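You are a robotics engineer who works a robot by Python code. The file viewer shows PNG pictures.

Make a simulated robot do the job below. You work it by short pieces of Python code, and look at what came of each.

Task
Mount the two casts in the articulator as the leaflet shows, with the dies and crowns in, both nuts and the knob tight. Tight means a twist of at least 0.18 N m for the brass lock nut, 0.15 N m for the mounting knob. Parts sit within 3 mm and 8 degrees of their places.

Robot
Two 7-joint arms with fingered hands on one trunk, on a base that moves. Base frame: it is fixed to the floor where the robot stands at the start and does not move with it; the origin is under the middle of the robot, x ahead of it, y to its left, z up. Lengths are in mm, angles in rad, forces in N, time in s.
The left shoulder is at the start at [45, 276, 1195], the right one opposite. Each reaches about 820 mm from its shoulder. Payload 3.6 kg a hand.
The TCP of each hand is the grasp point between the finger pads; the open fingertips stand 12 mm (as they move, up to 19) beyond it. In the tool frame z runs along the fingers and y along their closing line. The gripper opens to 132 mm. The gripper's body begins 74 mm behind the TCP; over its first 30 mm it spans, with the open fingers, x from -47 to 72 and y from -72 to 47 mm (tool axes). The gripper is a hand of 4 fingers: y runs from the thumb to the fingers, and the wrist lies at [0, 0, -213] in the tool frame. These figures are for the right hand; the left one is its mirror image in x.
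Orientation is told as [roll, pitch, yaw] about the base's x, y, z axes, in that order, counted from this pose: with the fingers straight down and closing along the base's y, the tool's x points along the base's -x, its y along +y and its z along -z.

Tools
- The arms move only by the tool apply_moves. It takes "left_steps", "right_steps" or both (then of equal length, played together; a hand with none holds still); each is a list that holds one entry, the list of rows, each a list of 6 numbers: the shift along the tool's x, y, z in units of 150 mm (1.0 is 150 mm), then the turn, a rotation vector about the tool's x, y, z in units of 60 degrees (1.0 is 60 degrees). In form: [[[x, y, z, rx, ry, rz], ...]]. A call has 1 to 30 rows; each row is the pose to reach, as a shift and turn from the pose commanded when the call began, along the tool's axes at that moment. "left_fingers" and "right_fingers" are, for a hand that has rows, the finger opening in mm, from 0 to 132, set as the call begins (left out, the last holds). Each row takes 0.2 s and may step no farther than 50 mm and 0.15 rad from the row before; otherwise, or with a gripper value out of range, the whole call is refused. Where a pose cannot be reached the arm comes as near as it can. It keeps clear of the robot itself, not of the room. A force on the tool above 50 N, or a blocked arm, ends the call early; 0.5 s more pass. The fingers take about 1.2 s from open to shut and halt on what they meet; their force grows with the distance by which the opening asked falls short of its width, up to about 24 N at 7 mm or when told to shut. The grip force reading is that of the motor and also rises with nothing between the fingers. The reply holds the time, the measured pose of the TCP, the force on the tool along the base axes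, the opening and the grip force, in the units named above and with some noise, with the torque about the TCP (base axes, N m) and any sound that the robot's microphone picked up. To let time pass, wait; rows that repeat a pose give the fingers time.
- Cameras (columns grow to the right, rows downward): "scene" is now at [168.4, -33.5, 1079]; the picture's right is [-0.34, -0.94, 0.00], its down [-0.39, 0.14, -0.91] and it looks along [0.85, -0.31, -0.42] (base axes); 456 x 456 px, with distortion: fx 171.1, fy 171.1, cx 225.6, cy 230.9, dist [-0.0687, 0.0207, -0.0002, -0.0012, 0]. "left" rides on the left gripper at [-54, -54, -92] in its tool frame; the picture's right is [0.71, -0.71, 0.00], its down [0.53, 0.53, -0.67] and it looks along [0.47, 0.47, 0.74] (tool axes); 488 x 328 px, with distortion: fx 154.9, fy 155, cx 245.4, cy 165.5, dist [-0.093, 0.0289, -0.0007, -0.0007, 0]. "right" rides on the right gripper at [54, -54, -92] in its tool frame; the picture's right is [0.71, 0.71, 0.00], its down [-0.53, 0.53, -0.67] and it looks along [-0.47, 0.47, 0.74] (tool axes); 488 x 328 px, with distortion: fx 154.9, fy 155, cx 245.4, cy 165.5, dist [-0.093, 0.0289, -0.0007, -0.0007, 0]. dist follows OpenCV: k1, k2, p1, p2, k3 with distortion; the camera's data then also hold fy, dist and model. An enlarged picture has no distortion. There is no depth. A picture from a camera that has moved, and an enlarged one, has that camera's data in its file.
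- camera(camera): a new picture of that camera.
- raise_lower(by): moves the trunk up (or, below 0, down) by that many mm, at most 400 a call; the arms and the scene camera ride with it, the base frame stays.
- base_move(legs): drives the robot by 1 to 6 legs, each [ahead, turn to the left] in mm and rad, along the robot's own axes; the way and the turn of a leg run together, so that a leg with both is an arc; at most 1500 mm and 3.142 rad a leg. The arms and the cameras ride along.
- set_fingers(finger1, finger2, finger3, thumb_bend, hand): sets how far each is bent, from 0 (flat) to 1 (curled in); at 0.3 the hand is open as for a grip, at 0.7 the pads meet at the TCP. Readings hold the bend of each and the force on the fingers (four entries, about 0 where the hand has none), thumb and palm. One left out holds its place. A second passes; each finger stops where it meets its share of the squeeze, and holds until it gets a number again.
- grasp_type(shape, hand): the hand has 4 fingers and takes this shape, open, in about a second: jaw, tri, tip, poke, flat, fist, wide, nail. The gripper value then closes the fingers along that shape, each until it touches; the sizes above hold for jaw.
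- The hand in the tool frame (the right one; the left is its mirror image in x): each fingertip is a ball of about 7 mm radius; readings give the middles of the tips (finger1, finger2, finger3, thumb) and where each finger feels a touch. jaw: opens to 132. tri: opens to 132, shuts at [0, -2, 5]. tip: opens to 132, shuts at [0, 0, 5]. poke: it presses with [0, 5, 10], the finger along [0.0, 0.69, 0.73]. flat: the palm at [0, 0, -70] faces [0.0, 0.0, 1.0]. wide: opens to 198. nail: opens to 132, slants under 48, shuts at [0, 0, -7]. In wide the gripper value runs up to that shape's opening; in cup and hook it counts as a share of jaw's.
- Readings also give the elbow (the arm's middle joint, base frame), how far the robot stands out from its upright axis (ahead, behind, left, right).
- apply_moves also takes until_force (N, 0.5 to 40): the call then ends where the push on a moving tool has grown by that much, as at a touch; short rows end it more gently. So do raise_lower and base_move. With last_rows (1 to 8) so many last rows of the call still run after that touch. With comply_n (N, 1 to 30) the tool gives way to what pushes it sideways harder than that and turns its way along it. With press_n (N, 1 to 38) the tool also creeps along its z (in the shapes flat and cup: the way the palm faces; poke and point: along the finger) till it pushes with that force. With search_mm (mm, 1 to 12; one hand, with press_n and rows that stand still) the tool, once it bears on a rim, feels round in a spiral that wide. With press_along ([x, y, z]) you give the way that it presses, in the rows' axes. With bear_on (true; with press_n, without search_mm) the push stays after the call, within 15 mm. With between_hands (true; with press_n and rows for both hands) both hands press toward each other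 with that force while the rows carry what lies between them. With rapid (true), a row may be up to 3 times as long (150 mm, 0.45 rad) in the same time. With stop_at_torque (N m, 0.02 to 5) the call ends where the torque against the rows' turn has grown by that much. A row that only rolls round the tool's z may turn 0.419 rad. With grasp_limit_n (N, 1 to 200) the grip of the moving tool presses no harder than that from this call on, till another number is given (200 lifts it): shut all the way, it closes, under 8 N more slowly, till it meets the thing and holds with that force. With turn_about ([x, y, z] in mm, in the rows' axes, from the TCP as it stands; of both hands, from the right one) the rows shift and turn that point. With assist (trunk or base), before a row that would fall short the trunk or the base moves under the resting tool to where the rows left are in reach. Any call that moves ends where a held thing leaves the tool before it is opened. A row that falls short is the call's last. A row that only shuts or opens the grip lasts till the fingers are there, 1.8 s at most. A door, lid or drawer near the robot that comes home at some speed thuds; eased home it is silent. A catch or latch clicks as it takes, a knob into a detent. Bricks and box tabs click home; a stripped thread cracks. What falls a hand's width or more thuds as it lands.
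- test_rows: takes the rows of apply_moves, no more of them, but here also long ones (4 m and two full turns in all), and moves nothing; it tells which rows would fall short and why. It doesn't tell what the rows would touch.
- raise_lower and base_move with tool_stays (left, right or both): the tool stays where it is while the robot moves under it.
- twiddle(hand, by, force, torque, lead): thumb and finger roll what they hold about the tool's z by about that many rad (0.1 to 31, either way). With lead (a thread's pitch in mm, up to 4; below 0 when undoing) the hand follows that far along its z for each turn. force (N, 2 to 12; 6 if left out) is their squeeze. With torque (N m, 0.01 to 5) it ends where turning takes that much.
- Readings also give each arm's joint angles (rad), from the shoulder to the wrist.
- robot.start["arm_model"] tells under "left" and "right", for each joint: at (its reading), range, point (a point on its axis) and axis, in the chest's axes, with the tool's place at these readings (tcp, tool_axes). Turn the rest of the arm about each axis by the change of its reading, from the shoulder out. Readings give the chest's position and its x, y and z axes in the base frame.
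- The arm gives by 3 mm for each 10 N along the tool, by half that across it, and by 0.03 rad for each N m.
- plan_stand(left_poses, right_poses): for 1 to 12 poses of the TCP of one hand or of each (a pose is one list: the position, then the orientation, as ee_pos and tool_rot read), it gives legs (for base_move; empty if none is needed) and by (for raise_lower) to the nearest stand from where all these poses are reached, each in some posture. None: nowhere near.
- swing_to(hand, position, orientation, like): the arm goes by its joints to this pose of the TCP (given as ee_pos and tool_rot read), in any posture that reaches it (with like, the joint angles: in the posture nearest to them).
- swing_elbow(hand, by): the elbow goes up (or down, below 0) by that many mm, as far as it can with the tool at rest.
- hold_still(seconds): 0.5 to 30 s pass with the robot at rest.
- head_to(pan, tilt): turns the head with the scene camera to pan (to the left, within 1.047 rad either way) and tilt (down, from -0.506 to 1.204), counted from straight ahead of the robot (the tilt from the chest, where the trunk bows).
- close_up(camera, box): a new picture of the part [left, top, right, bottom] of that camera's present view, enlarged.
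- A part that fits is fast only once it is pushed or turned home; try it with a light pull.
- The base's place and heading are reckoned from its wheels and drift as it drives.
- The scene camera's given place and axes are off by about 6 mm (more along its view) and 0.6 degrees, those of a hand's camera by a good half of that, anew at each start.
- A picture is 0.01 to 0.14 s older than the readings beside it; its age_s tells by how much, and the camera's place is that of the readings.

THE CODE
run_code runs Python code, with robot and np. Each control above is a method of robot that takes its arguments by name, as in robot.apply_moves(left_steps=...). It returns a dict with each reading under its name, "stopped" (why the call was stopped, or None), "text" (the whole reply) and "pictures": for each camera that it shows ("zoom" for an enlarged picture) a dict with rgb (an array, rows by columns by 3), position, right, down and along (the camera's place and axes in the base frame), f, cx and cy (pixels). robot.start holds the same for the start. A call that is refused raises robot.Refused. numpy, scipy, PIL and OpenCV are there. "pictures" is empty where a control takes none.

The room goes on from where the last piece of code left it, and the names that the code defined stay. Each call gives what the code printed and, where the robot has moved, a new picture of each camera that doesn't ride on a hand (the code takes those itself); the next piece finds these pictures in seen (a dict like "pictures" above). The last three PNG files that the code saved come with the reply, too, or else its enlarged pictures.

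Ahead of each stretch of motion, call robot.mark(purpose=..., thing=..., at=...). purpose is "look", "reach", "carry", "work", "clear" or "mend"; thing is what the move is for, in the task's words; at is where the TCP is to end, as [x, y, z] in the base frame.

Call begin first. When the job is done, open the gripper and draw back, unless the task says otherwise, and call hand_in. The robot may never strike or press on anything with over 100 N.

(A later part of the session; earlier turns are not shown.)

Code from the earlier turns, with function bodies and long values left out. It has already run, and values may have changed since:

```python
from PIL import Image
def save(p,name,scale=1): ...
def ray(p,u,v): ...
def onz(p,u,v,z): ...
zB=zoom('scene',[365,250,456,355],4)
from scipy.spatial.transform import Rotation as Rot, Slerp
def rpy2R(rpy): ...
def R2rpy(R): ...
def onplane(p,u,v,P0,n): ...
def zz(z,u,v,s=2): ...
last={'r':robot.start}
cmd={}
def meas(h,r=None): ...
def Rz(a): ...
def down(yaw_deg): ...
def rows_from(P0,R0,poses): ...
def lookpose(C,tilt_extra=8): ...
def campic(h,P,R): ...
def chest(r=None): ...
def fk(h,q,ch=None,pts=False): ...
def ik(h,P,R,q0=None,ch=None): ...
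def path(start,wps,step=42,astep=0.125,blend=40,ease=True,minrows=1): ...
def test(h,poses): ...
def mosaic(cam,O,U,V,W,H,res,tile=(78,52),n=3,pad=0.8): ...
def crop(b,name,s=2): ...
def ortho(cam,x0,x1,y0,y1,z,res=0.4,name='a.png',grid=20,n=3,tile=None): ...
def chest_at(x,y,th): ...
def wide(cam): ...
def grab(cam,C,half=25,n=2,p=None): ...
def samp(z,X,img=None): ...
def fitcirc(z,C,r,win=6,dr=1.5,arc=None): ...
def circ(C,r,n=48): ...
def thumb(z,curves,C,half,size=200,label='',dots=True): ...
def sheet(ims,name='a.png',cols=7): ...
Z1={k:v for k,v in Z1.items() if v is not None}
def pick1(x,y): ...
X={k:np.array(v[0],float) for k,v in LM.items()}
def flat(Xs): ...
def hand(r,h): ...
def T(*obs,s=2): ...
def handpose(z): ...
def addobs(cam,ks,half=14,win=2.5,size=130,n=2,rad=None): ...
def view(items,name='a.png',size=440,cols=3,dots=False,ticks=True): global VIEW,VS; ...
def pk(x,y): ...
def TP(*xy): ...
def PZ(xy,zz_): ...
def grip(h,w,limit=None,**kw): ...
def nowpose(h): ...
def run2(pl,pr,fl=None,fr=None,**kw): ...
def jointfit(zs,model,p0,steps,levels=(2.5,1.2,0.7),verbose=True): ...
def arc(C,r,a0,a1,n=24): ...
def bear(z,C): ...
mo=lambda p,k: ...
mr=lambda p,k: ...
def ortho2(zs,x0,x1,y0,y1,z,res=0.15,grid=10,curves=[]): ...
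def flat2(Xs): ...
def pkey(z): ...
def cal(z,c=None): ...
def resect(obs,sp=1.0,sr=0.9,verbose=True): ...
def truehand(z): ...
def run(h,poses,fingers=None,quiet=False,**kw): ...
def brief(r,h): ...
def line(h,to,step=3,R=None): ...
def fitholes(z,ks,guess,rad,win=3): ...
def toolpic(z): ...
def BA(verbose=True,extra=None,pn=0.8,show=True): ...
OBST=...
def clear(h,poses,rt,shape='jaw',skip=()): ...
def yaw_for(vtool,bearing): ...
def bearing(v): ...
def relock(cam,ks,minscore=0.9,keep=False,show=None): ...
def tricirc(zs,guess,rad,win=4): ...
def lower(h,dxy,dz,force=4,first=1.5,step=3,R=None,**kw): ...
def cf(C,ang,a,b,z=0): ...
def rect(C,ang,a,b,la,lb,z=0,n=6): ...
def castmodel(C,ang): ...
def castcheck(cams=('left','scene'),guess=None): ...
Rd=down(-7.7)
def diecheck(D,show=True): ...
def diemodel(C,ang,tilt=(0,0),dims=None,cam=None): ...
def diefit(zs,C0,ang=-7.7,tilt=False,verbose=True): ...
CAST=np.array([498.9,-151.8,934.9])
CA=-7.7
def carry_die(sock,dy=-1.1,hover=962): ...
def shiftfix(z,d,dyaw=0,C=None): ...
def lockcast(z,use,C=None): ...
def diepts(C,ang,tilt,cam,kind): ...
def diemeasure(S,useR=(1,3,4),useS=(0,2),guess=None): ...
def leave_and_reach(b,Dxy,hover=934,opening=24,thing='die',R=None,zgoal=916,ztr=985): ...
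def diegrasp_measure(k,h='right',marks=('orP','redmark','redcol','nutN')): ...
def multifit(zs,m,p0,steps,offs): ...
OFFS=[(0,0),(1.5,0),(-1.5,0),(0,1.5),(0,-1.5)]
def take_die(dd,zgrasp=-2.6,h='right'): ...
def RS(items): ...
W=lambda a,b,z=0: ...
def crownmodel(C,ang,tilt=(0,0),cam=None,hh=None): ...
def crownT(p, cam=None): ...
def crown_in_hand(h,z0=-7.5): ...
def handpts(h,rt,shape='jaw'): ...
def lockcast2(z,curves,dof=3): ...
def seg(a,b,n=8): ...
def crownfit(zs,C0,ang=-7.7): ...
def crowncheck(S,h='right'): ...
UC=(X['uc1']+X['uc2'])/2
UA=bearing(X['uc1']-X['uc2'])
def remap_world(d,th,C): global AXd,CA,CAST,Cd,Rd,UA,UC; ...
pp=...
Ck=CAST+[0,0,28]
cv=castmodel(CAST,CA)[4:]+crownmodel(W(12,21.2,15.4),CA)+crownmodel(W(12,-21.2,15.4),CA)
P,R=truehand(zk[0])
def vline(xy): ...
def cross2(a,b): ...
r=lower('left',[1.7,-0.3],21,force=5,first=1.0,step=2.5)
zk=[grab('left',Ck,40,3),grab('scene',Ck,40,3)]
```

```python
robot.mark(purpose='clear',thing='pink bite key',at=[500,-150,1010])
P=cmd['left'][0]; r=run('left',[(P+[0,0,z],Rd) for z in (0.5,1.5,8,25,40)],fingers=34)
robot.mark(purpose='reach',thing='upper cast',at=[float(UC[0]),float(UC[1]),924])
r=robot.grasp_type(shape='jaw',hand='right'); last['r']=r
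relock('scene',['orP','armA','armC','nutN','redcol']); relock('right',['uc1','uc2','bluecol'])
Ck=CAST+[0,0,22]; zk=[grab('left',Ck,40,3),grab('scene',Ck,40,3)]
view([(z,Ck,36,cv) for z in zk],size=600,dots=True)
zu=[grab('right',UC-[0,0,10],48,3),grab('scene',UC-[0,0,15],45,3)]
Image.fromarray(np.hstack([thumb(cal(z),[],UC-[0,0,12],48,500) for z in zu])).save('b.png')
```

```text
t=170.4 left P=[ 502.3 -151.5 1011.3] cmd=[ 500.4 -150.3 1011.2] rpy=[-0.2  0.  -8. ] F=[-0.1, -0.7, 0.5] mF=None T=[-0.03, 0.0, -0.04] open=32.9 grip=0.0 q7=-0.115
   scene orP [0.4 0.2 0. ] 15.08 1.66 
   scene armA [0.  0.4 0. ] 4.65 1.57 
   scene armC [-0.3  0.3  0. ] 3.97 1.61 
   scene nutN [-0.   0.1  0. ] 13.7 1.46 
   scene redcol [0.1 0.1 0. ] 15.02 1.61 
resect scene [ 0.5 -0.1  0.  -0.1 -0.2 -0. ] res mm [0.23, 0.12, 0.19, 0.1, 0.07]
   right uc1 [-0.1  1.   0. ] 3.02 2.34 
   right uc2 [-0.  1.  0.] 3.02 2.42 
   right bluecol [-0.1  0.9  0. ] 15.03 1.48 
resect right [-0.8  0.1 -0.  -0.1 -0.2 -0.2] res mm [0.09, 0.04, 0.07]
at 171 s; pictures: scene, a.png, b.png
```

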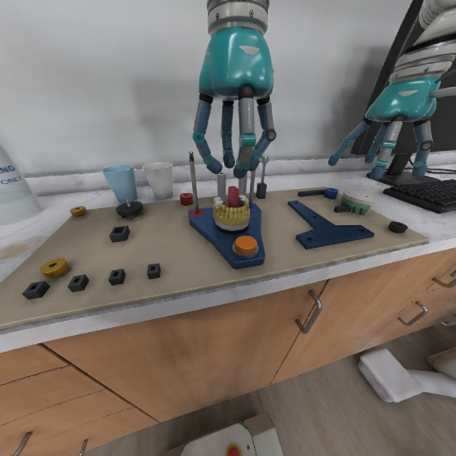

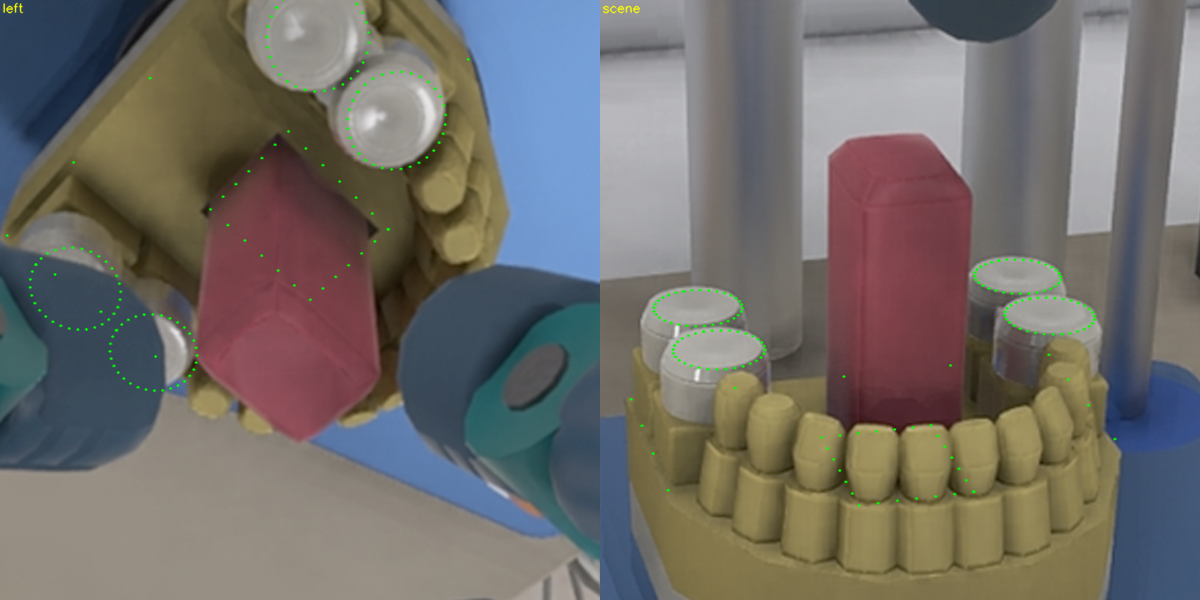

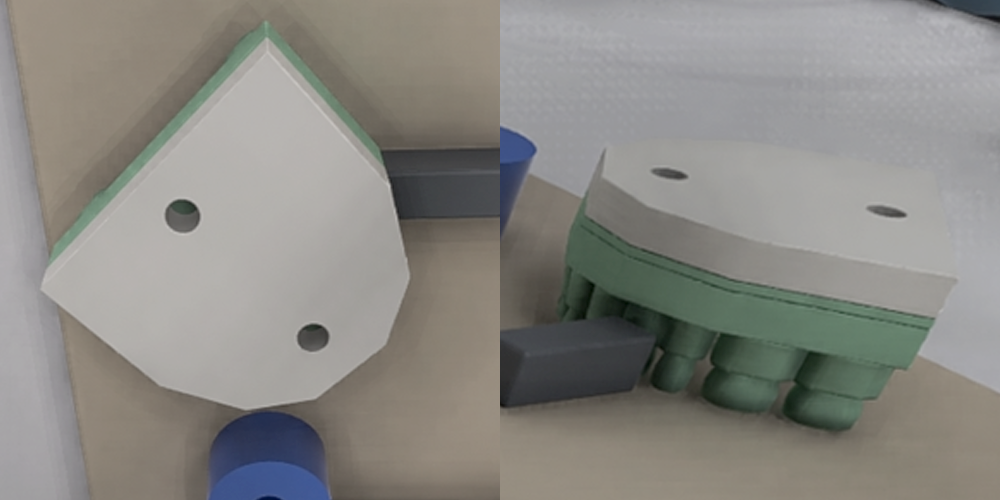

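```python
RS([(W(9.3,-7.3),(279,132)),(W(9.3,7.3),(202,210)),(W(-9.3,-7.3),(378,229)),(W(18.4,-21.2,15.4),(311,27)),(W(5.6,-21.2,15.4),(390,115))])
inC=lambda Q:Rz(-np.radians(CA))@(Q-CAST)
ks=[TP((197,355),(829,157)),TP((303,441),(864,204)),TP((378,376),(971,192))]; print([(inC(q).round(1).tolist(),e) for q,e in ks])
KEY=(ks[0][0]+ks[2][0])/2; print('key shoulder centre',inC(KEY),bearing(ks[0][0]-ks[1][0])-CA,bearing(ks[1][0]-ks[2][0])-CA-90)
P,R=truehand(zu[0]); print('right',P,cmd['right'][0],np.degrees(R2rpy(R)))
Gu=cf(UC,UA,1,0); Ru=down(UA-90); e=cmd['right'][0]-P; G=np.r_[Gu[:2]+e[:2],923.5+e[2]]
pr=path(cmd['right'],[([G[0],G[1],965],Ru),([G[0],G[1],942],Ru)],step=7)
UP=np.array([640.3,21.4]); Pl=cmd['left'][0]
pl=path(cmd['left'],[([Pl[0]-3,Pl[1]+10,1050],Rd),([UP[0],UP[1],1050],Rd),([UP[0],UP[1],1010],Rd)],step=36,blend=30)
print(len(pl),clear('left',pl,35),len(pr))
save(wide('scene'),'a.png',2)
```

```text
resect left [ 0.6 -0.2  3.6  1.3  0.5  0.3] res mm [0.49, 0.32, 0.53, 0.8, 0.31]
[([8.5, 6.5, 37.1], [0.3, 0.3]), ([-7.4, 6.3, 37.3], [0.4, 0.4]), ([-7.2, -6.0, 37.6], [0.0, 0.0])]
key shoulder centre [ 0.6  0.2 37.4] 0.5820489790025585 1.1283455629970547
right [ 484.  -449.7  990. ] [ 484.4 -448.6  990. ] [ -0.   -0.2 -54.1]
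10 {'postR': 19.5} 9
at 171 s; pictures: a.png
```

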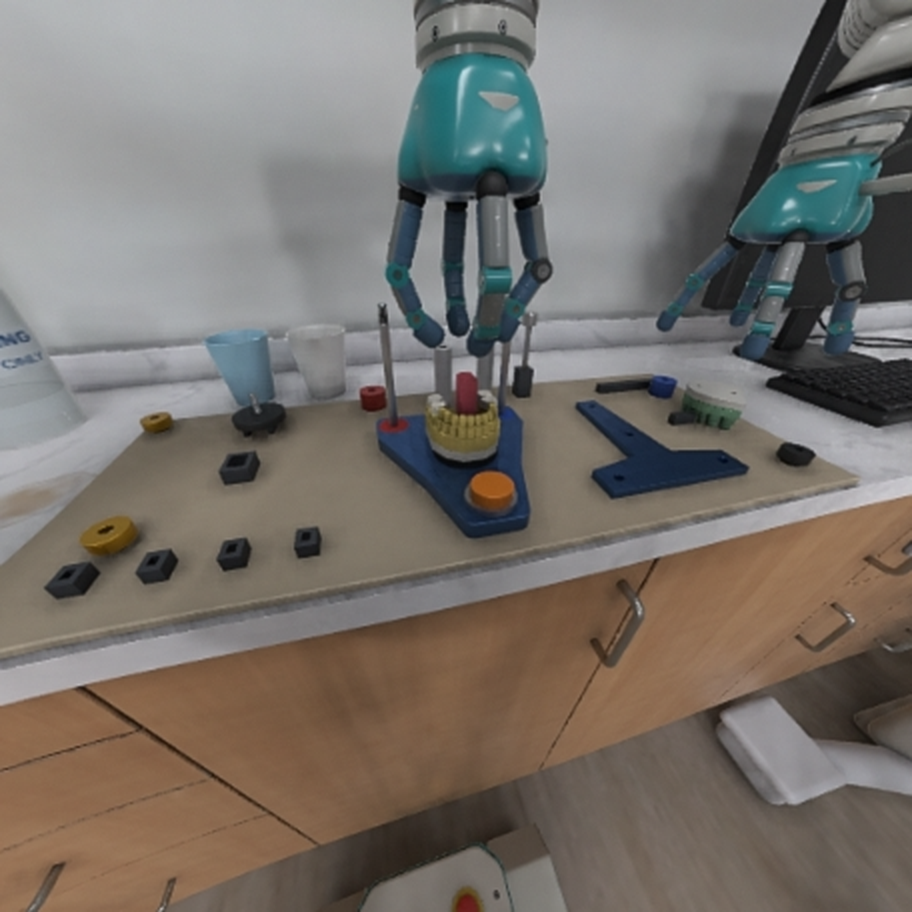

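```python
Sw=cal(wide('scene'))
for nme,bf,rl,rr2 in [('bluecup',(254,408),(205,339),(271,337)),('clearcup',(324,397),(288,332),(346,330))]:
    F=onz(Sw,bf[0]/2,bf[1]/2,888); d=F-Sw['position']; d[2]=0; d/=np.linalg.norm(d); Cb=F+d*24
    A_,B_=[onplane(Sw,q[0]/2,q[1]/2,Cb,d) for q in(rl,rr2)]; print(nme,Cb,(A_+B_)/2,np.linalg.norm(A_-B_)/2); OBST[nme]=(*((A_+B_)/2)[:2],np.linalg.norm(A_-B_)/2+2,(A_[2]+B_[2])/2+2)
print(clear('left',pl+[([UP[0],UP[1],908],Rd)],36))
r=run2(pl,pr+[pr[-1]],fl=64,fr=68); hand(r,'right')
relock('right',['uc1','uc2','bluecol']); zu=grab('right',UC,48,3); P,R=truehand(zu); print(P,np.degrees(R2rpy(R)),'cast-hand',UC-P)
view([(zu,UC,52,[circ([*(P+R@np.array(t))[:2],919],7,12) for t in r['right_fingertips']])],size=450,dots=True)
```

```text
bluecup [736.1  43.3 888. ] [737.8  34.4 966.3] 34.42062954298463
clearcup [736.7 -45.2 888. ] [736.8 -54.3 965. ] 34.28145451033387
{'bluecup': 2.6, 'postR': 19.5, 'clearcup': 19.7}
t=173.8 left P=[ 642.1   20.9 1008.7] cmd=[ 640.3   21.4 1010. ] rpy=[-0.2  0.  -8. ] F=[0.1, 0.4, 1.0] mF=None T=[-0.02, 0.02, 0.01] open=62.8 grip=0.1 q7=-0.522
t=173.8 right P=[ 484.7 -446.2  942.7] cmd=[ 485.8 -446.3  942. ] rpy=[ -0.2  -0.1 -54.1] F=[0.9, -0.2, 0.1] mF=None T=[0.02, 0.04, 0.0] open=67.8 grip=0.0 q7=-0.045
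tips [[40.3, -0.1, 4.7], [0.5, 39.7, 5.3], [-39.7, 0.5, 5.1], [0.3, -41.4, 4.6]] forces [0.1, 0.1, 0.1, 0.0, 0.0, 0.0] {}
   right uc1 [-1.6  1.3  0. ] 3.03 2.16 
   right uc2 [-1.8  1.1  0. ] 3.06 2.1 
   right bluecol [-1.6  1.2  0. ] 15.07 1.48 
resect right [-0.8  1.3  1.2 -0.2 -0.2 -0.1] res mm [0.15, 0.13, 0.06]
[ 484.8 -447.   942.2] [ -0.1  -0.1 -54. ] cast-hand [ -0.2  -1.1 -15.1]
at 174 s; pictures: scene, a.png
```

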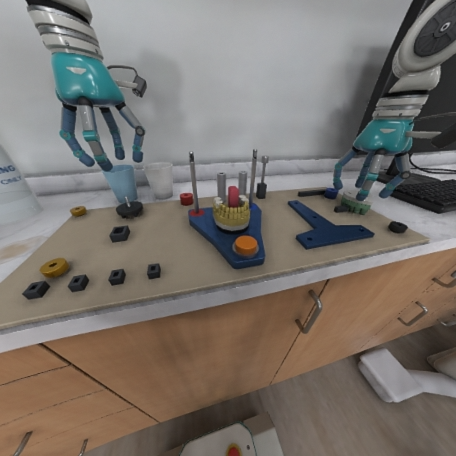

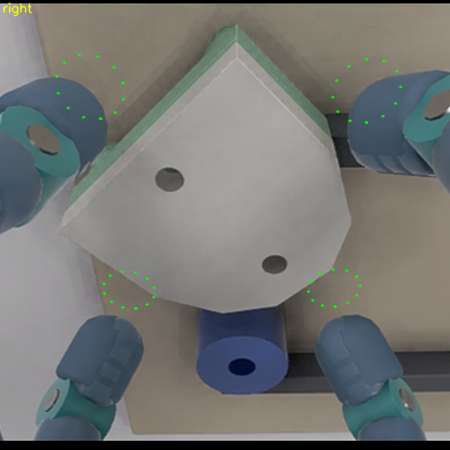

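```python
G=cmd['right'][0]+[0.4,-0.4,-18.7]
r=run('right',[(G+[0,0,11],Ru),(G+[0,0,3],Ru),(G,Ru)]); assert max(r['right_finger forces'])<1
r=grip('right',0,12)
zu=grab('right',UC,42,3); zt=toolpic(zu); P,R=handpose(zu)
g=[R.T@(X[k]-P) for k in('uc1','uc2')]
hq=[fitcirc(cal(zt),np.r_[q[:2],-3.6],3,win=4,dr=0.2)[0] for q in g]; sc=34.1/np.linalg.norm(hq[0]-hq[1]); co=cal(zt)['position']
hq=[co+(q-co)*sc for q in hq]; offu=(hq[0]+hq[1])/2; print(hq,offu,sc)
KEYC=np.r_[cf(CAST,CA,0.3,0.1)[:2],975.4]
yw=yaw_for(hq[0]-hq[1],CA+180); Rp=down(yw); tg=KEYC-Rp@offu; print(yw,tg)
pp=[(G+[0,0,8],Ru)]; pp+=path(pp[-1],[([G[0],G[1],990],down(UA-90+8)),([455,-280,1035],down(yw-35)),([tg[0]-10,tg[1]-10,1040],down(yw-3)),([tg[0],tg[1],1025],Rp),([tg[0],tg[1],996],Rp)],step=44,astep=0.142,blend=25)
c=clear('right',pp,33,skip=('ucast',)); t=test('right',pp); print(len(pp),c,t)
```

```text
t=174.8 right P=[ 486.  -447.3  923.3] cmd=[ 486.2 -446.7  923.3] rpy=[ -0.2   0.  -54.1] F=[-0.8, 0.0, -0.8] mF=None T=[0.0, -0.01, 0.02] open=67.8 grip=0.0 q7=-0.047
t=176.2 right P=[ 485.9 -447.5  923.4] cmd=[ 486.2 -446.7  923.3] rpy=[ -0.2  -0.1 -54.1] F=[-0.3, 0.4, -0.6] mF=[-0.1, -0.05, 0.08] T=[0.02, -0.01, 0.0] open=51.3 grip=11.3 q7=-0.047
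tips [[33.2, -0.1, 4.6], [-0.1, 31.9, 5.3], [-33.1, -0.1, 5.1], [-0.4, -29.8, 4.6]] forces [10.0, 9.7, 10.1, 0.0, 9.9, 0.0] {'right_touch': [[29.2, -0.7, 5.2], [-0.1, 28.0, 4.8], [-29.0, -0.2, 4.5], [0.3, -25.9, 5.2]]}
[array([ 0. , 16. , -4.9]), array([  0.2, -18.1,  -4.9])] [ 0.1 -1.  -4.9] 0.9856637035842404
82.37166642818181 [ 499.9 -151.   970.5]
21 {} every row is in reach
at 176 s; pictures: scene, 1567_zoom.png, 1568_zoom.png, 1569_zoom.png
```

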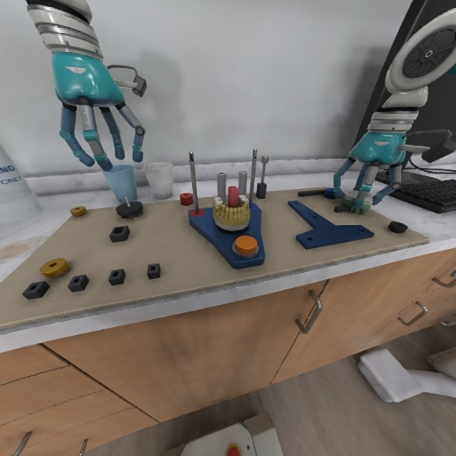

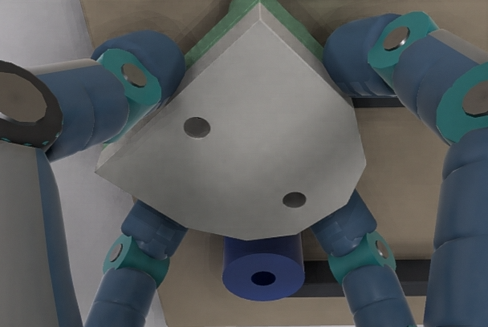

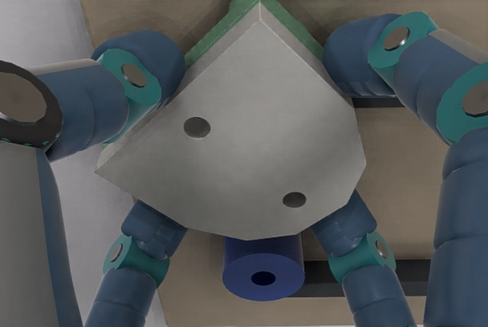

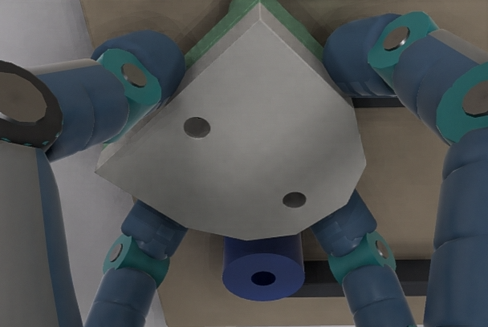

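```python
del OBST['ucast']
robot.mark(purpose='carry',thing='upper cast',at=[float(tg[0]),float(tg[1]),981])
r=run('right',pp+[pp[-1]]); hand(r,'right')
ims=[]; relock('scene',['orP','armA','armC','nutN','redcol']); relock('right',['orP','redmark','bluemark','nutN','armA'],show=ims); sheet(ims,'b.png')
def upper_measure(guess,h='right'):
    Cu=np.array(guess,float); zs=[grab(h,Cu-[0,0,12],48,3),grab('scene',Cu-[0,0,20],48,3)]; P,R=truehand(zs[0]); hw=[P+R@q for q in hq]
    def um(p,k):
        Rm=Rot.from_rotvec([p[4]/57.3,p[5]/57.3,0]).as_matrix()
        cv=[circ(cf([0,0,0],p[3],s*17.05,0),3,16) for s in(1,-1)]+[seg(cf([0,0,0],p[3],*a),cf([0,0,0],p[3],*b),10) for a,b in[((26,-28),(26,28)),((25,29),(-3,29)),((25,-29),(-3,-29))]]
        return [c@Rm.T+p[:3] for c in cv]
    C0=(hw[0]+hw[1])/2; p=multifit(zs,lambda p,k:um(np.r_[p,0,0],k),[*C0,bearing(hw[1]-hw[0])],[1,1,1,1.5],OFFS)
    print('from hand',inC(C0),bearing(hw[1]-hw[0])-CA,'fit',inC(p[:3]),p[3]-CA)
    view([(z,Cu-[0,0,(12,20)[k]],48,um(np.r_[p,0,0],k)+castmodel(CAST,CA)[5:]+crownmodel(W(12,21.2,15.4),CA)+crownmodel(W(12,-21.2,15.4),CA)) for k,z in enumerate(zs)],size=600,dots=True); return p
p=upper_measure([*KEYC[:2],1000])
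```

```text
t=180.8 right P=[ 499.1 -150.4  996.5] cmd=[ 499.9 -151.   996. ] rpy=[ 0.   0.1 82.7] F=[-0.4, -0.7, -0.7] mF=None T=[0.03, 0.01, 0.01] open=51.3 grip=12.2 q7=-1.686
tips [[33.2, -0.1, 4.6], [-0.1, 31.9, 5.3], [-33.1, -0.1, 5.1], [-0.4, -29.8, 4.6]] forces [10.0, 9.9, 10.3, 0.0, 9.9, 0.1] {'right_touch': [[29.0, -1.0, 4.5], [0.2, 27.8, 5.1], [-28.6, -0.9, 5.2], [0.7, -26.3, 5.0]]}
   scene orP [0.3 0.4 0. ] 15.08 1.64 
   scene armA [0.2 0.4 0. ] 4.65 1.54 
   scene armC [-0.   0.2  0. ] 4.0 1.62 
   scene nutN [-0.2  0.2  0. ] 13.74 1.49 
   scene redcol [0.1 0.3 0. ] 15.02 1.64 
resect scene [ 0.6 -0.1  0.  -0.1 -0.2  0.1] res mm [0.13, 0.19, 0.17, 0.08, 0.08]
   right orP [-0.6  2.3  0. ] 14.6 0.86 dropped
   right redmark [0.6 2.2 0. ] 14.56 1.69 
   right bluemark [1.  1.9 0. ] 14.56 0.93 
   right nutN [-0.5 -1.8  0. ] 13.76 0.32 dropped
   right armA [1.2 1.6 0. ] 4.92 2.48 
resect right [ 1.4 -0.6 -0.5  0.3  0.   1.2] res mm [0.06, 0.06, 0.02]
best [498.5, -151.2, 999.67, -7.55] 1.101
from hand [-2.  -0.2 65. ] 0.36080655224703495 fit [-2.1 -0.2 64.8] 0.4354970215083478
at 181 s; pictures: scene, b.png, a.png
```

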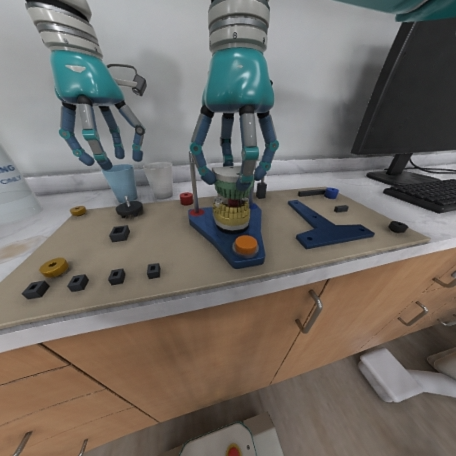

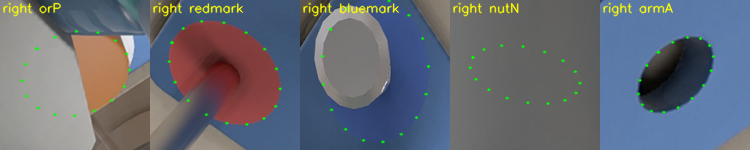

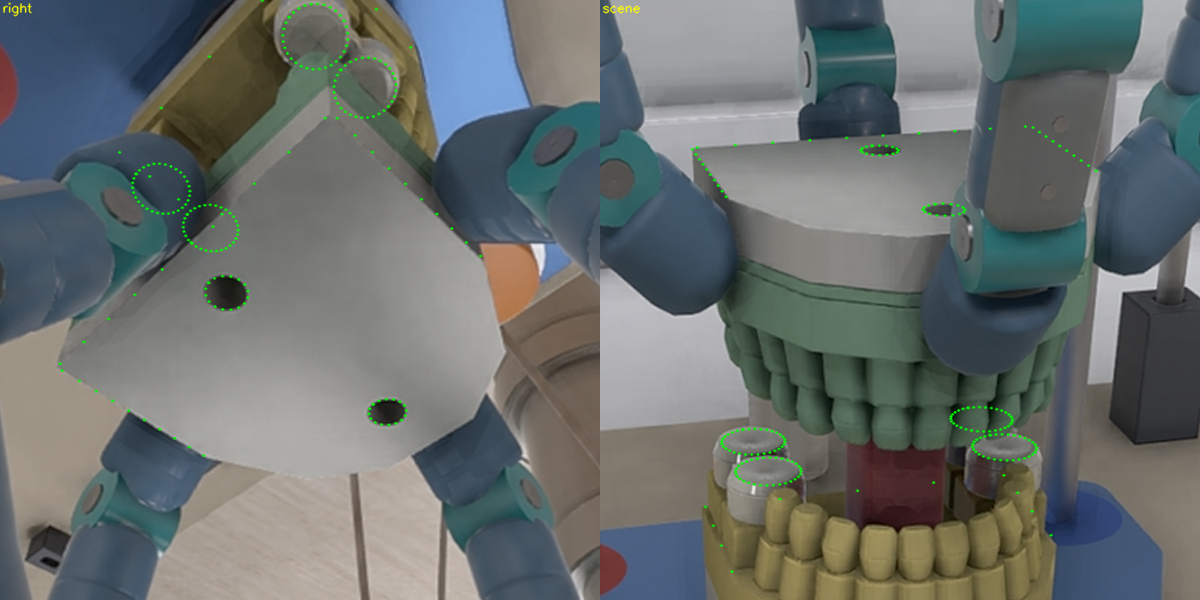

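```python
r=lower('right',[2.4,0.0],21,force=5,first=1.2,step=2.5,R=Rz(np.radians(-0.3))@cmd['right'][1])
relock('scene',['orP','armA','armC','nutN','redcol']); relock('right',['redmark','bluemark','armA'])
p=upper_measure([*KEYC[:2],985])
```

```text
t=183.2 right P=[ 499.9 -150.3  980.7] cmd=[ 502.3 -151.   980.5] rpy=[ 0.1  0.1 82.3] F=[0.5, -0.6, 0.0] mF=None T=[0.02, 0.01, 0.01] open=51.4 grip=11.5 q7=-1.684
   stopped in row 9 (right hand): the force on the tool changed by as much as was asked; the commanded pose now lies on the row's line, as far along as the tool got
went down 15.5
tips [[33.2, -0.1, 4.6], [-0.4, 30.5, 5.3], [-33.1, -0.1, 5.1], [-0.2, -31.7, 4.7]] forces [11.3, 11.0, 11.3, 0.0, 11.3, 0.0] {'right_touch': [[29.2, -0.9, 5.9], [-0.4, 27.8, 4.9], [-28.5, 0.4, 4.8], [0.0, -26.8, 5.7]]}
   scene orP [0.4 0.3 0. ] 15.08 1.63 
   scene armA [0.1 0.4 0. ] 4.65 1.56 
   scene armC [-0.2  0.4  0. ] 4.02 1.6 
   scene nutN [-0.   0.2  0. ] 13.74 1.5 
   scene redcol [0.1 0.2 0. ] 15.01 1.63 
resect scene [ 0.6 -0.1  0.  -0.  -0.2 -0. ] res mm [0.2, 0.12, 0.19, 0.08, 0.05]
   right redmark [0.7 1.3 0. ] 14.63 1.68 
   right bluemark [0.8 0.8 0. ] 14.58 0.77 dropped
   right armA [1.  0.6 0. ] 4.92 2.56 
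resect right [ 0.8 -0.3  0.2  0.1  0.1  1. ] res mm [0.06, 0.04]
best [499.96, -151.35, 985.15, -8.15] 1.142
from hand [-0.7 -0.2 49.9] -0.22585409769623865 fit [-0.7 -0.1 50.3] -0.16805454923087382
at 183 s; pictures: scene, a.png
```

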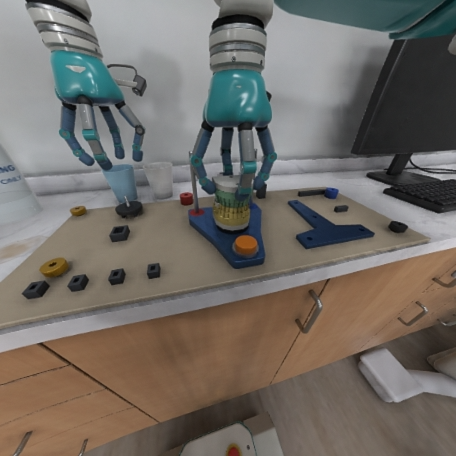

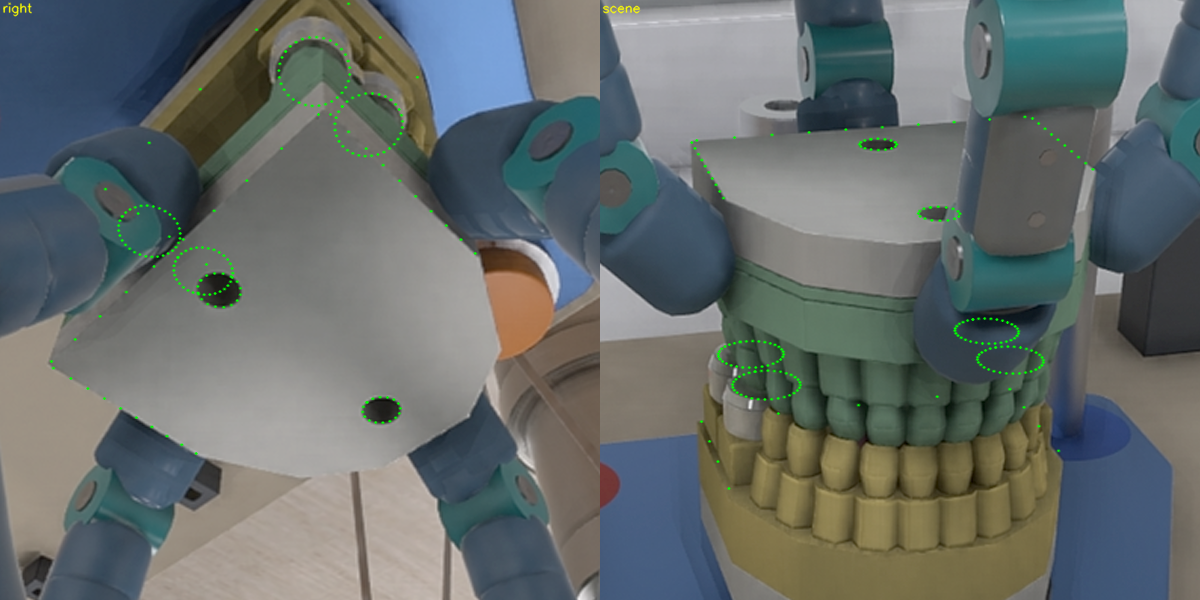

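```python
UCP=p[:3].copy(); UCA=p[3]
relock('left',['nutN','redcol','nutF'])
Cq=np.array([640.3,21.4,905]); zq=[grab('left',Cq,40,4),grab('scene',Cq,36,6)]
def enh(z,g=0.55): o=dict(z); o['rgb']=(255*(z['rgb']/255.)**g).astype(np.uint8); return o
view([(enh(zq[0],0.8),Cq,40),(enh(zq[1],0.8),Cq,36),(enh(Z1['right','uplate'],0.8),Cq-[2.6,0,0],36),(enh(zB,0.8),Cq-[2.6,0,0],40)],size=600,cols=2)
```

```text
left nutN [-4.1  0.6  0. ] 14.62 0.69 dropped
   left nutF [ 0.2 -1.9  0. ] 13.57 1.12 
resect left [-0.3  0.8 -0.  -0.5 -0.2 -0.2] res mm [0.03]
at 183 s; pictures: a.png
```

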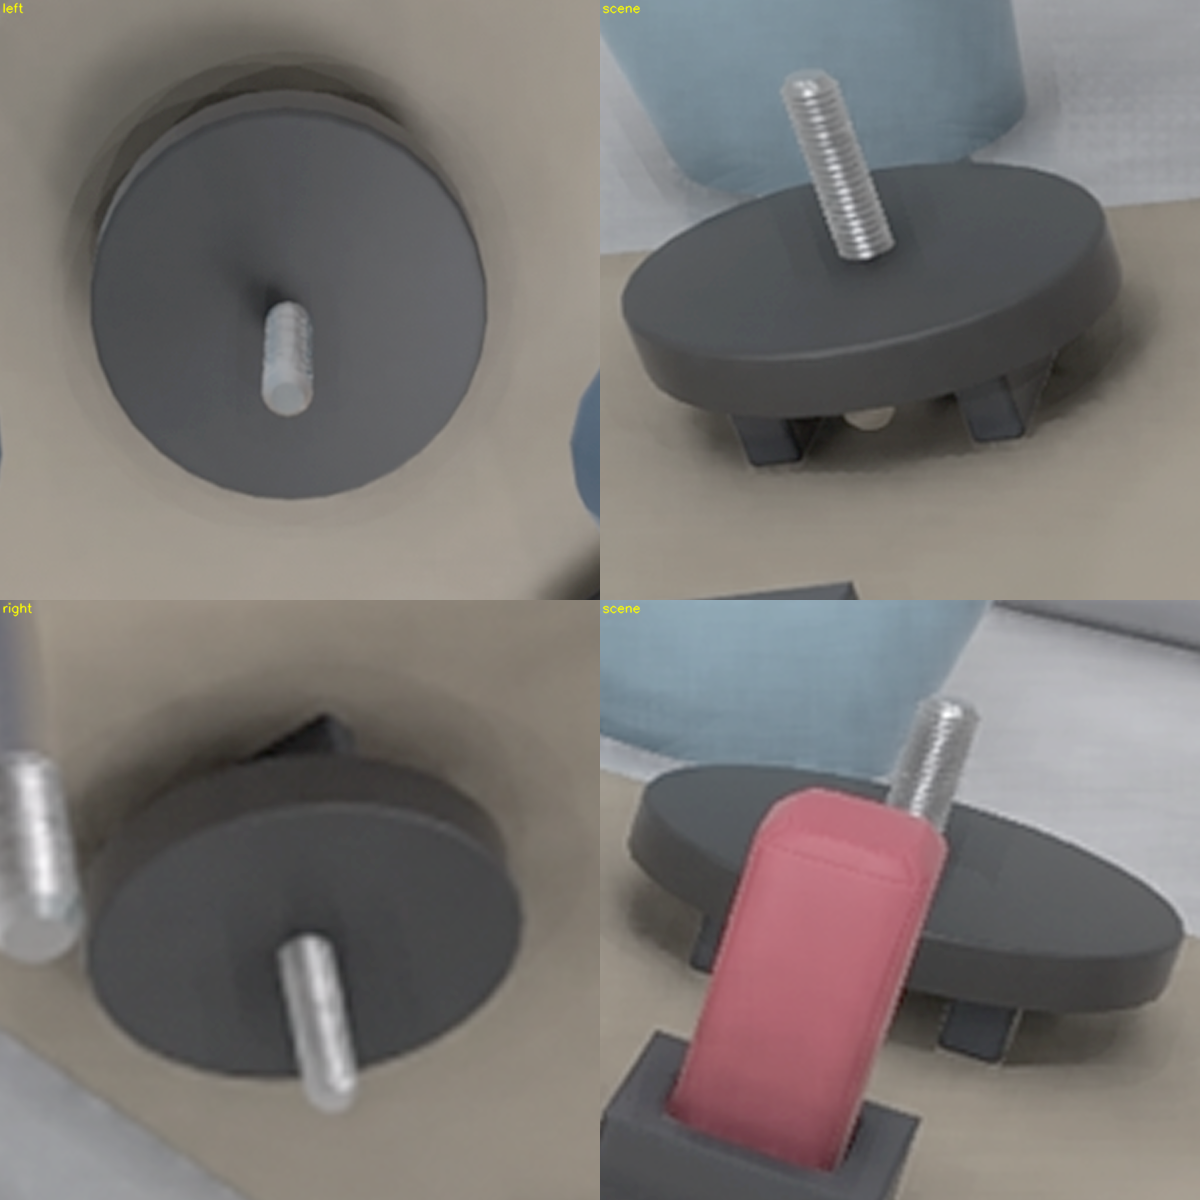

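```python
print('stud',TP((287,398),(808,80)))
bs=[bear(z,Cq) for z in zq]
pm=lambda p,k:[circ(p[:3],p[3],60),arc(p[:3]-[0,0,p[4]],p[3]+0.2,bs[k]-(40,70)[k],bs[k]+(40,70)[k])]
pq=multifit(zq,pm,[640.3,21,909.5,26,7.5],[1,1,1,.5,.7],OFFS)
def pin_on_circle(xy,C,r=17.05):
    z,u,v=pk(*xy); o,d=ray(cal(z),u,v); oc=(o-C)[:2]; a=d[:2]@d[:2]; b=2*oc@d[:2]; c=oc@oc-r*r; t=(-b-np.sqrt(b*b-4*a*c))/(2*a); Q=o+d*t; return Q-C,bearing(C-Q)
print(pin_on_circle((870,429),pq[:3]),pin_on_circle((868,416),pq[:3]))
print('rails',[Rz(-np.radians(CA))@(PZ(xy,893.3)-pq[:3]) for xy in[(752,464),(803,461),(975,441),(1027,437)]])
view([(enh(z,0.8),Cq,36,pm(pq,k)) for k,z in enumerate(zq)],size=450,dots=True)
```

```text
stud (array([641. ,  22.9, 933. ]), [0.0, 0.0])
best [641.1, 22.82, 910.78, 25.95, 7.21] 0.848
(array([-16.7,   3.2, -14.2]), np.float64(-10.93899153419337)) (array([-16.8,   2.9, -12.5]), np.float64(-9.931752249254838))
rails [array([-16.2,  14.8, -17.5]), array([-16.8,   9.2, -17.5]), array([-16.5,  -9.5, -17.5]), array([-16.9, -15.3, -17.5])]
at 183 s; pictures: a.png
```

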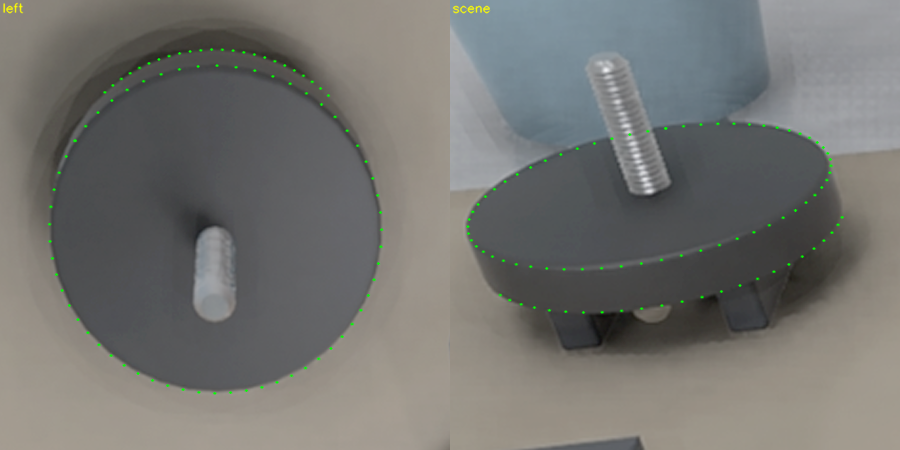

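```python
OBST['stack']=(UCP[0],UCP[1],30,985); del OBST['stud']
for k in [k for k in OBST if k.startswith('tooth')]: del OBST[k]
for s in(1,-1): q=W(22,s*25); OBST[f'corner{s}']=(q[0],q[1],6,985)
P,R0=cmd['right']
pr=[(P+[0,0,0.7],R0),(P+[0,0,2],R0),(P+[0,0,12],R0)]; pr+=path(pr[-1],[([P[0],P[1],1060],R0),([590,-370,1060],R0)],step=42,blend=30)
Rl=down(-33); UP=pq[:3].copy(); e=cmd['left'][0]-truehand(zq[0])[0]; G=UP+e
pl=path(cmd['left'],[([G[0],G[1],965],Rl),([G[0],G[1],932],Rl)],step=11,astep=0.08)
print(e,len(pr),clear('right',pr[2:],39),test('right',pr),len(pl),clear('left',pl+[([G[0],G[1],913],Rl)],37),test('left',pl))
robot.mark(purpose='reach',thing='upper mounting plate',at=[float(UP[0]),float(UP[1]),913.5])
r=run2(pl+[pl[-1]],pr,fl=60,fr=66); hand(r,'left')
relock('scene',['orP','armA','armC','nutN','redcol']); relock('left',['nutN','redcol','nutF','redmark'])
zq=[grab('left',Cq,44,3),grab('scene',Cq,44,3)]; bs=[bear(z,Cq) for z in zq]; P,R=truehand(zq[0])
p=multifit(zq[:1],lambda p,k:pm(np.r_[p[:2],910.8,26,7.3],k),UP[:2],[1,1],OFFS); print(P,'plate-hand',np.r_[p,910.8]-P)
zsu=grab('scene',UCP-[0,0,25],50,3)
view([(zq[0],Cq,44,pm(np.r_[p,910.8,26,7.3],0)),(zsu,UCP-[0,0,25],50,[circ(cf(UCP,UCA,s*17.05,0),3,12) for s in(1,-1)])],size=500,dots=True)
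```

```text
[ 0.1 -0.9  1.3] 12 {'stack': -0.8, 'corner-1': 10.9, 'corner1': 11.6} every row is in reach 10 {'bluecup': 20.0, 'clearcup': 22.7} every row is in reach
t=186.2 left P=[640.1  20.4 932. ] cmd=[641.2  21.9 932. ] rpy=[ -0.1   0.  -33.2] F=[-0.1, 0.1, 1.2] mF=None T=[0.03, -0.02, -0.01] open=59.9 grip=0.1 q7=-0.967
t=186.2 right P=[ 588.1 -369.9 1060.3] cmd=[ 590. -370. 1060.] rpy=[ 0.1  0.1 82.3] F=[-0.1, 0.6, 0.3] mF=None T=[0.04, -0.03, 0.0] open=66.3 grip=0.1 q7=-2.4
tips [[-37.0, -0.3, 4.7], [0.3, 37.2, 5.0], [36.8, 0.6, 4.7], [-0.1, -37.2, 4.7]] forces [0.1, 0.0, 0.0, 0.1, 0.0, 0.1] {}
   scene orP [0.4 0.2 0. ] 15.07 1.65 
   scene armA [0.1 0.3 0. ] 4.64 1.53 
   scene armC [-0.2  0.3  0. ] 4.03 1.62 
   scene nutN [0. 0. 0.] 13.74 1.5 
   scene redcol [0.3 0.2 0. ] 14.97 1.65 
resect scene [ 0.5 -0.2 -0.1 -0.1 -0.3 -0.1] res mm [0.21, 0.06, 0.21, 0.08, 0.12]
   left nutN [-1.4 -1.6  0. ] 13.79 0.31 dropped
   left nutF [-2.3  0.4  0. ] 15.72 0.88 dropped
best [640.44, 22.68] 0.913
[640.8  21.7 931.3] plate-hand [ -0.3   1.  -20.5]
at 186 s; pictures: scene, a.png
```

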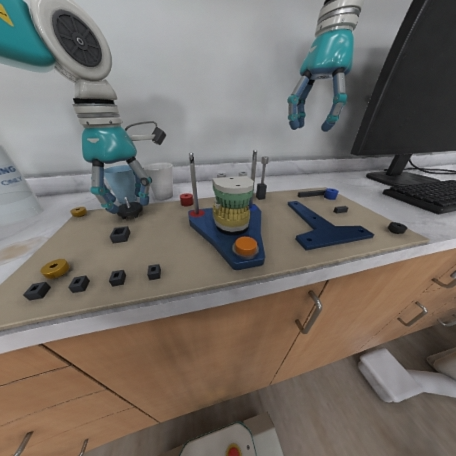

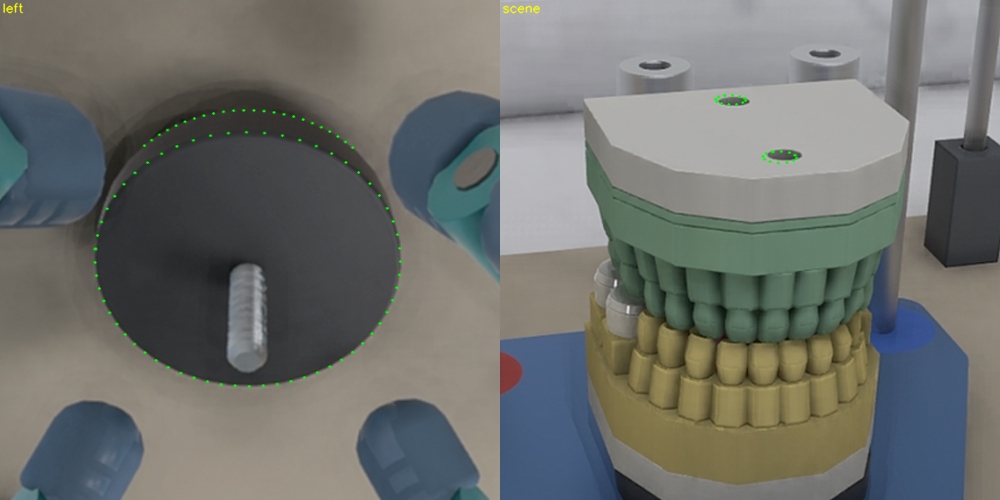

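```python
G=cmd['left'][0]+[-0.2,0.9,-18.2]
r=run('left',[(G+[0,0,11],Rl),(G+[0,0,3],Rl),(G,Rl)]); assert max(r['left_finger forces'])<1
r=grip('left',0,10)
t=np.array(r['left_touch'],float); offq=np.array([(t[0,0]+t[2,0])/2,(t[1,1]+t[3,1])/2,0]); print(offq,t[:,2])
Rq=down(-33+1.0); tg=UCP+[0,-0.4,0]-Rq@offq+[-1.0,1.0,0]
pp=[(G+[0,0,8],Rl),(G+[0,0,22],Rl)]; pp+=path(pp[-1],[([G[0]-5,G[1],1000],Rl),([500,-25,1035],Rq),([tg[0]-5,tg[1]+10,1035],Rq),([tg[0],tg[1],1025],Rq),([tg[0],tg[1],1008],Rq)],step=38,blend=30)
c=clear('left',pp,30); t=test('left',pp); print(len(pp),c,t)
assert min(c.values())>5 and 'every' in t
robot.mark(purpose='carry',thing='upper mounting plate',at=[float(tg[0]),float(tg[1]),995])
r=run('left',pp+[pp[-1]]); hand(r,'left')
relock('scene',['orP','armA','armC','nutN','redcol']); ims=[]; relock('left',['orP','redmark','bluemark','nutN','armA'],show=ims)
Cq=UCP+[0,0,12]; zq=[grab('left',Cq,44,3),grab('scene',Cq,38,5)]
cvu=[circ(cf(UCP,UCA,s*17.05,0),3,12) for s in(1,-1)]+[seg(cf(UCP,UCA,*a),cf(UCP,UCA,*b),10) for a,b in[((26,-29),(26,29)),((26,29),(-3,29)),((26,-29),(-3,-29))]]
view([(enh(zq[0],.9),Cq,44,cvu),(enh(zq[1],.9),Cq,36,cvu)],size=640,dots=True)
```

```text
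t=187.3 left P=[642.   22.4 913.2] cmd=[641.   22.8 913.8] rpy=[ -0.1   0.  -33. ] F=[0.2, 0.1, 0.5] mF=None T=[0.0, 0.0, 0.03] open=59.9 grip=0.0 q7=-0.972
t=188.4 left P=[642.1  22.6 913.7] cmd=[641.   22.8 913.8] rpy=[ -0.1   0.  -33. ] F=[0.0, 0.4, 0.5] mF=[-0.13, 0.04, 0.0] T=[0.0, -0.03, -0.03] open=46.4 grip=9.9 q7=-0.972
tips [[-29.1, -0.3, 5.5], [0.4, 29.7, 5.1], [29.6, 0.2, 5.0], [-0.1, -29.0, 4.7]] forces [7.1, 6.2, 6.2, 0.0, 7.1, 0.0] {'left_touch': [[-24.8, 0.4, 5.4], [0.2, 25.7, 5.0], [26.5, -0.6, 6.0], [0.2, -24.8, 5.2]]}
[0.8 0.4 0. ] [5.4 5.  6.  5.2]
13 {'stack': 10.5, 'corner1': 11.2, 'corner-1': 11.8, 'bluecup': 20.3} every row is in reach
t=191.5 left P=[ 499.6 -151.7 1008. ] cmd=[ 499.4 -151.6 1008. ] rpy=[ -0.2   0.2 -32.1] F=[-0.2, 0.7, -0.6] mF=None T=[-0.01, -0.03, 0.0] open=47.2 grip=9.5 q7=-0.531
tips [[-29.1, -0.3, 5.5], [0.4, 29.7, 5.1], [29.6, 0.2, 5.0], [-0.1, -29.0, 4.7]] forces [9.1, 8.1, 8.2, 0.0, 8.6, 0.1] {'left_touch': [[-25.0, 0.4, 5.0], [0.0, 25.5, 5.2], [25.8, -0.4, 5.8], [-0.1, -25.0, 5.1]]}
   scene orP [0.3 0.3 0. ] 15.08 1.65 
   scene armA [0.  0.4 0. ] 4.66 1.52 
   scene armC [-0.2  0.4  0. ] 4.04 1.62 
   scene nutN [-0.1  0.1  0. ] 13.67 1.47 
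   scene redcol [0.1 0.2 0. ] 15.01 1.62 
resect scene [ 0.6 -0.2 -0.  -0.1 -0.3 -0. ] res mm [0.21, 0.09, 0.17, 0.09, 0.07]
   left orP [ 3.6 -3.4  0. ] 14.76 1.11 
   left redmark [-0.2 -0.3  0. ] 15.37 0.67 dropped
   left bluemark [0.3 0.  0. ] 14.49 0.94 
   left nutN [-0.3  0.2  0. ] 13.69 1.16 
   left armA [ 1.  -0.4  0. ] 4.94 2.37 
resect left [ 0.2  1.2 -0.   0.8 -0.2  0.9] res mm [3.58, 0.48, 0.16, 0.25]
at 191 s; pictures: scene, a.png
```

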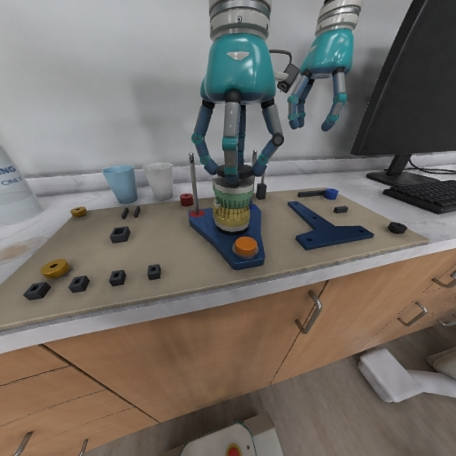

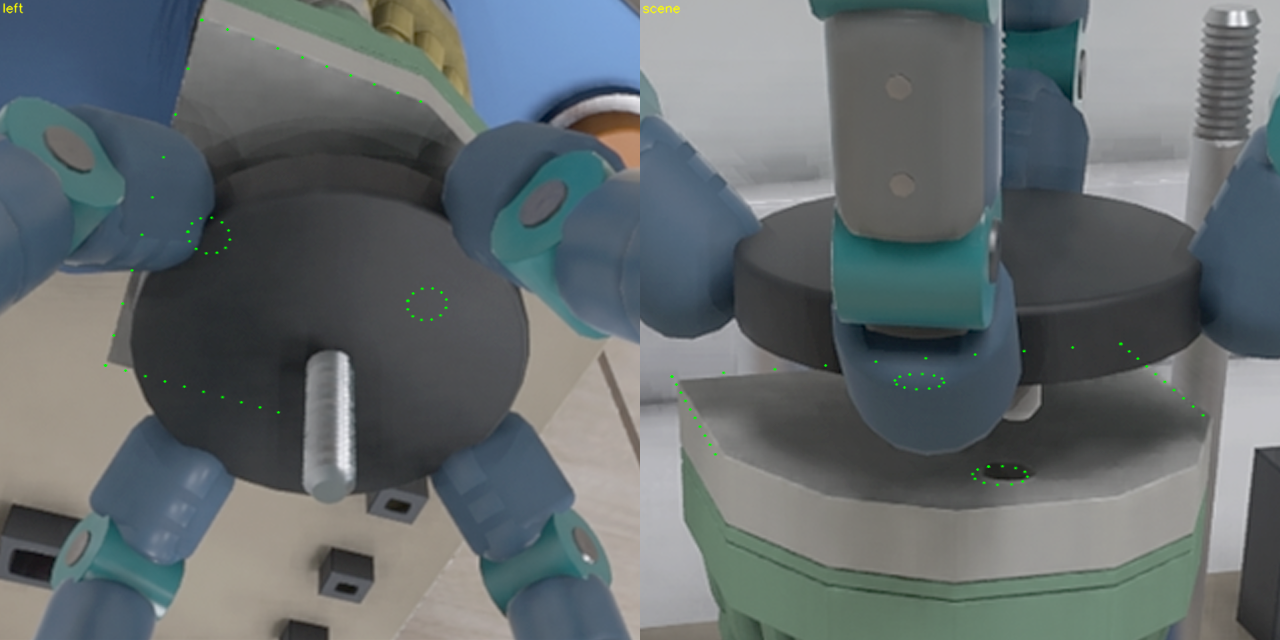

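```python
relock('right',['redmark','bluemark','armA','armC','orP'])
zr3=grab('right',Cq,38,8)
zs3=grab('scene',Cq-[0,0,4],26,8)
view([(enh(zr3,.8),Cq,38,cvu),(enh(zs3,.8),Cq-[0,0,4],30,[])],size=640,dots=True)
```

```text
right redmark [-1.4  3.8  0. ] 14.59 1.47 
   right bluemark [-1.3  2.8  0. ] 14.64 0.76 dropped
   right armA [-0.2 -2.   0. ] 4.6 0.58 dropped
   right armC [-1.7  1.8  0. ] 4.23 2.6 
   right orP [-3.1  4.9  0. ] 14.84 1.44 
resect right [ 0.2 -0.   0.3  2.  -0.2 -0.3] res mm [0.15, 0.16, 0.3]
at 191 s; pictures: a.png
```

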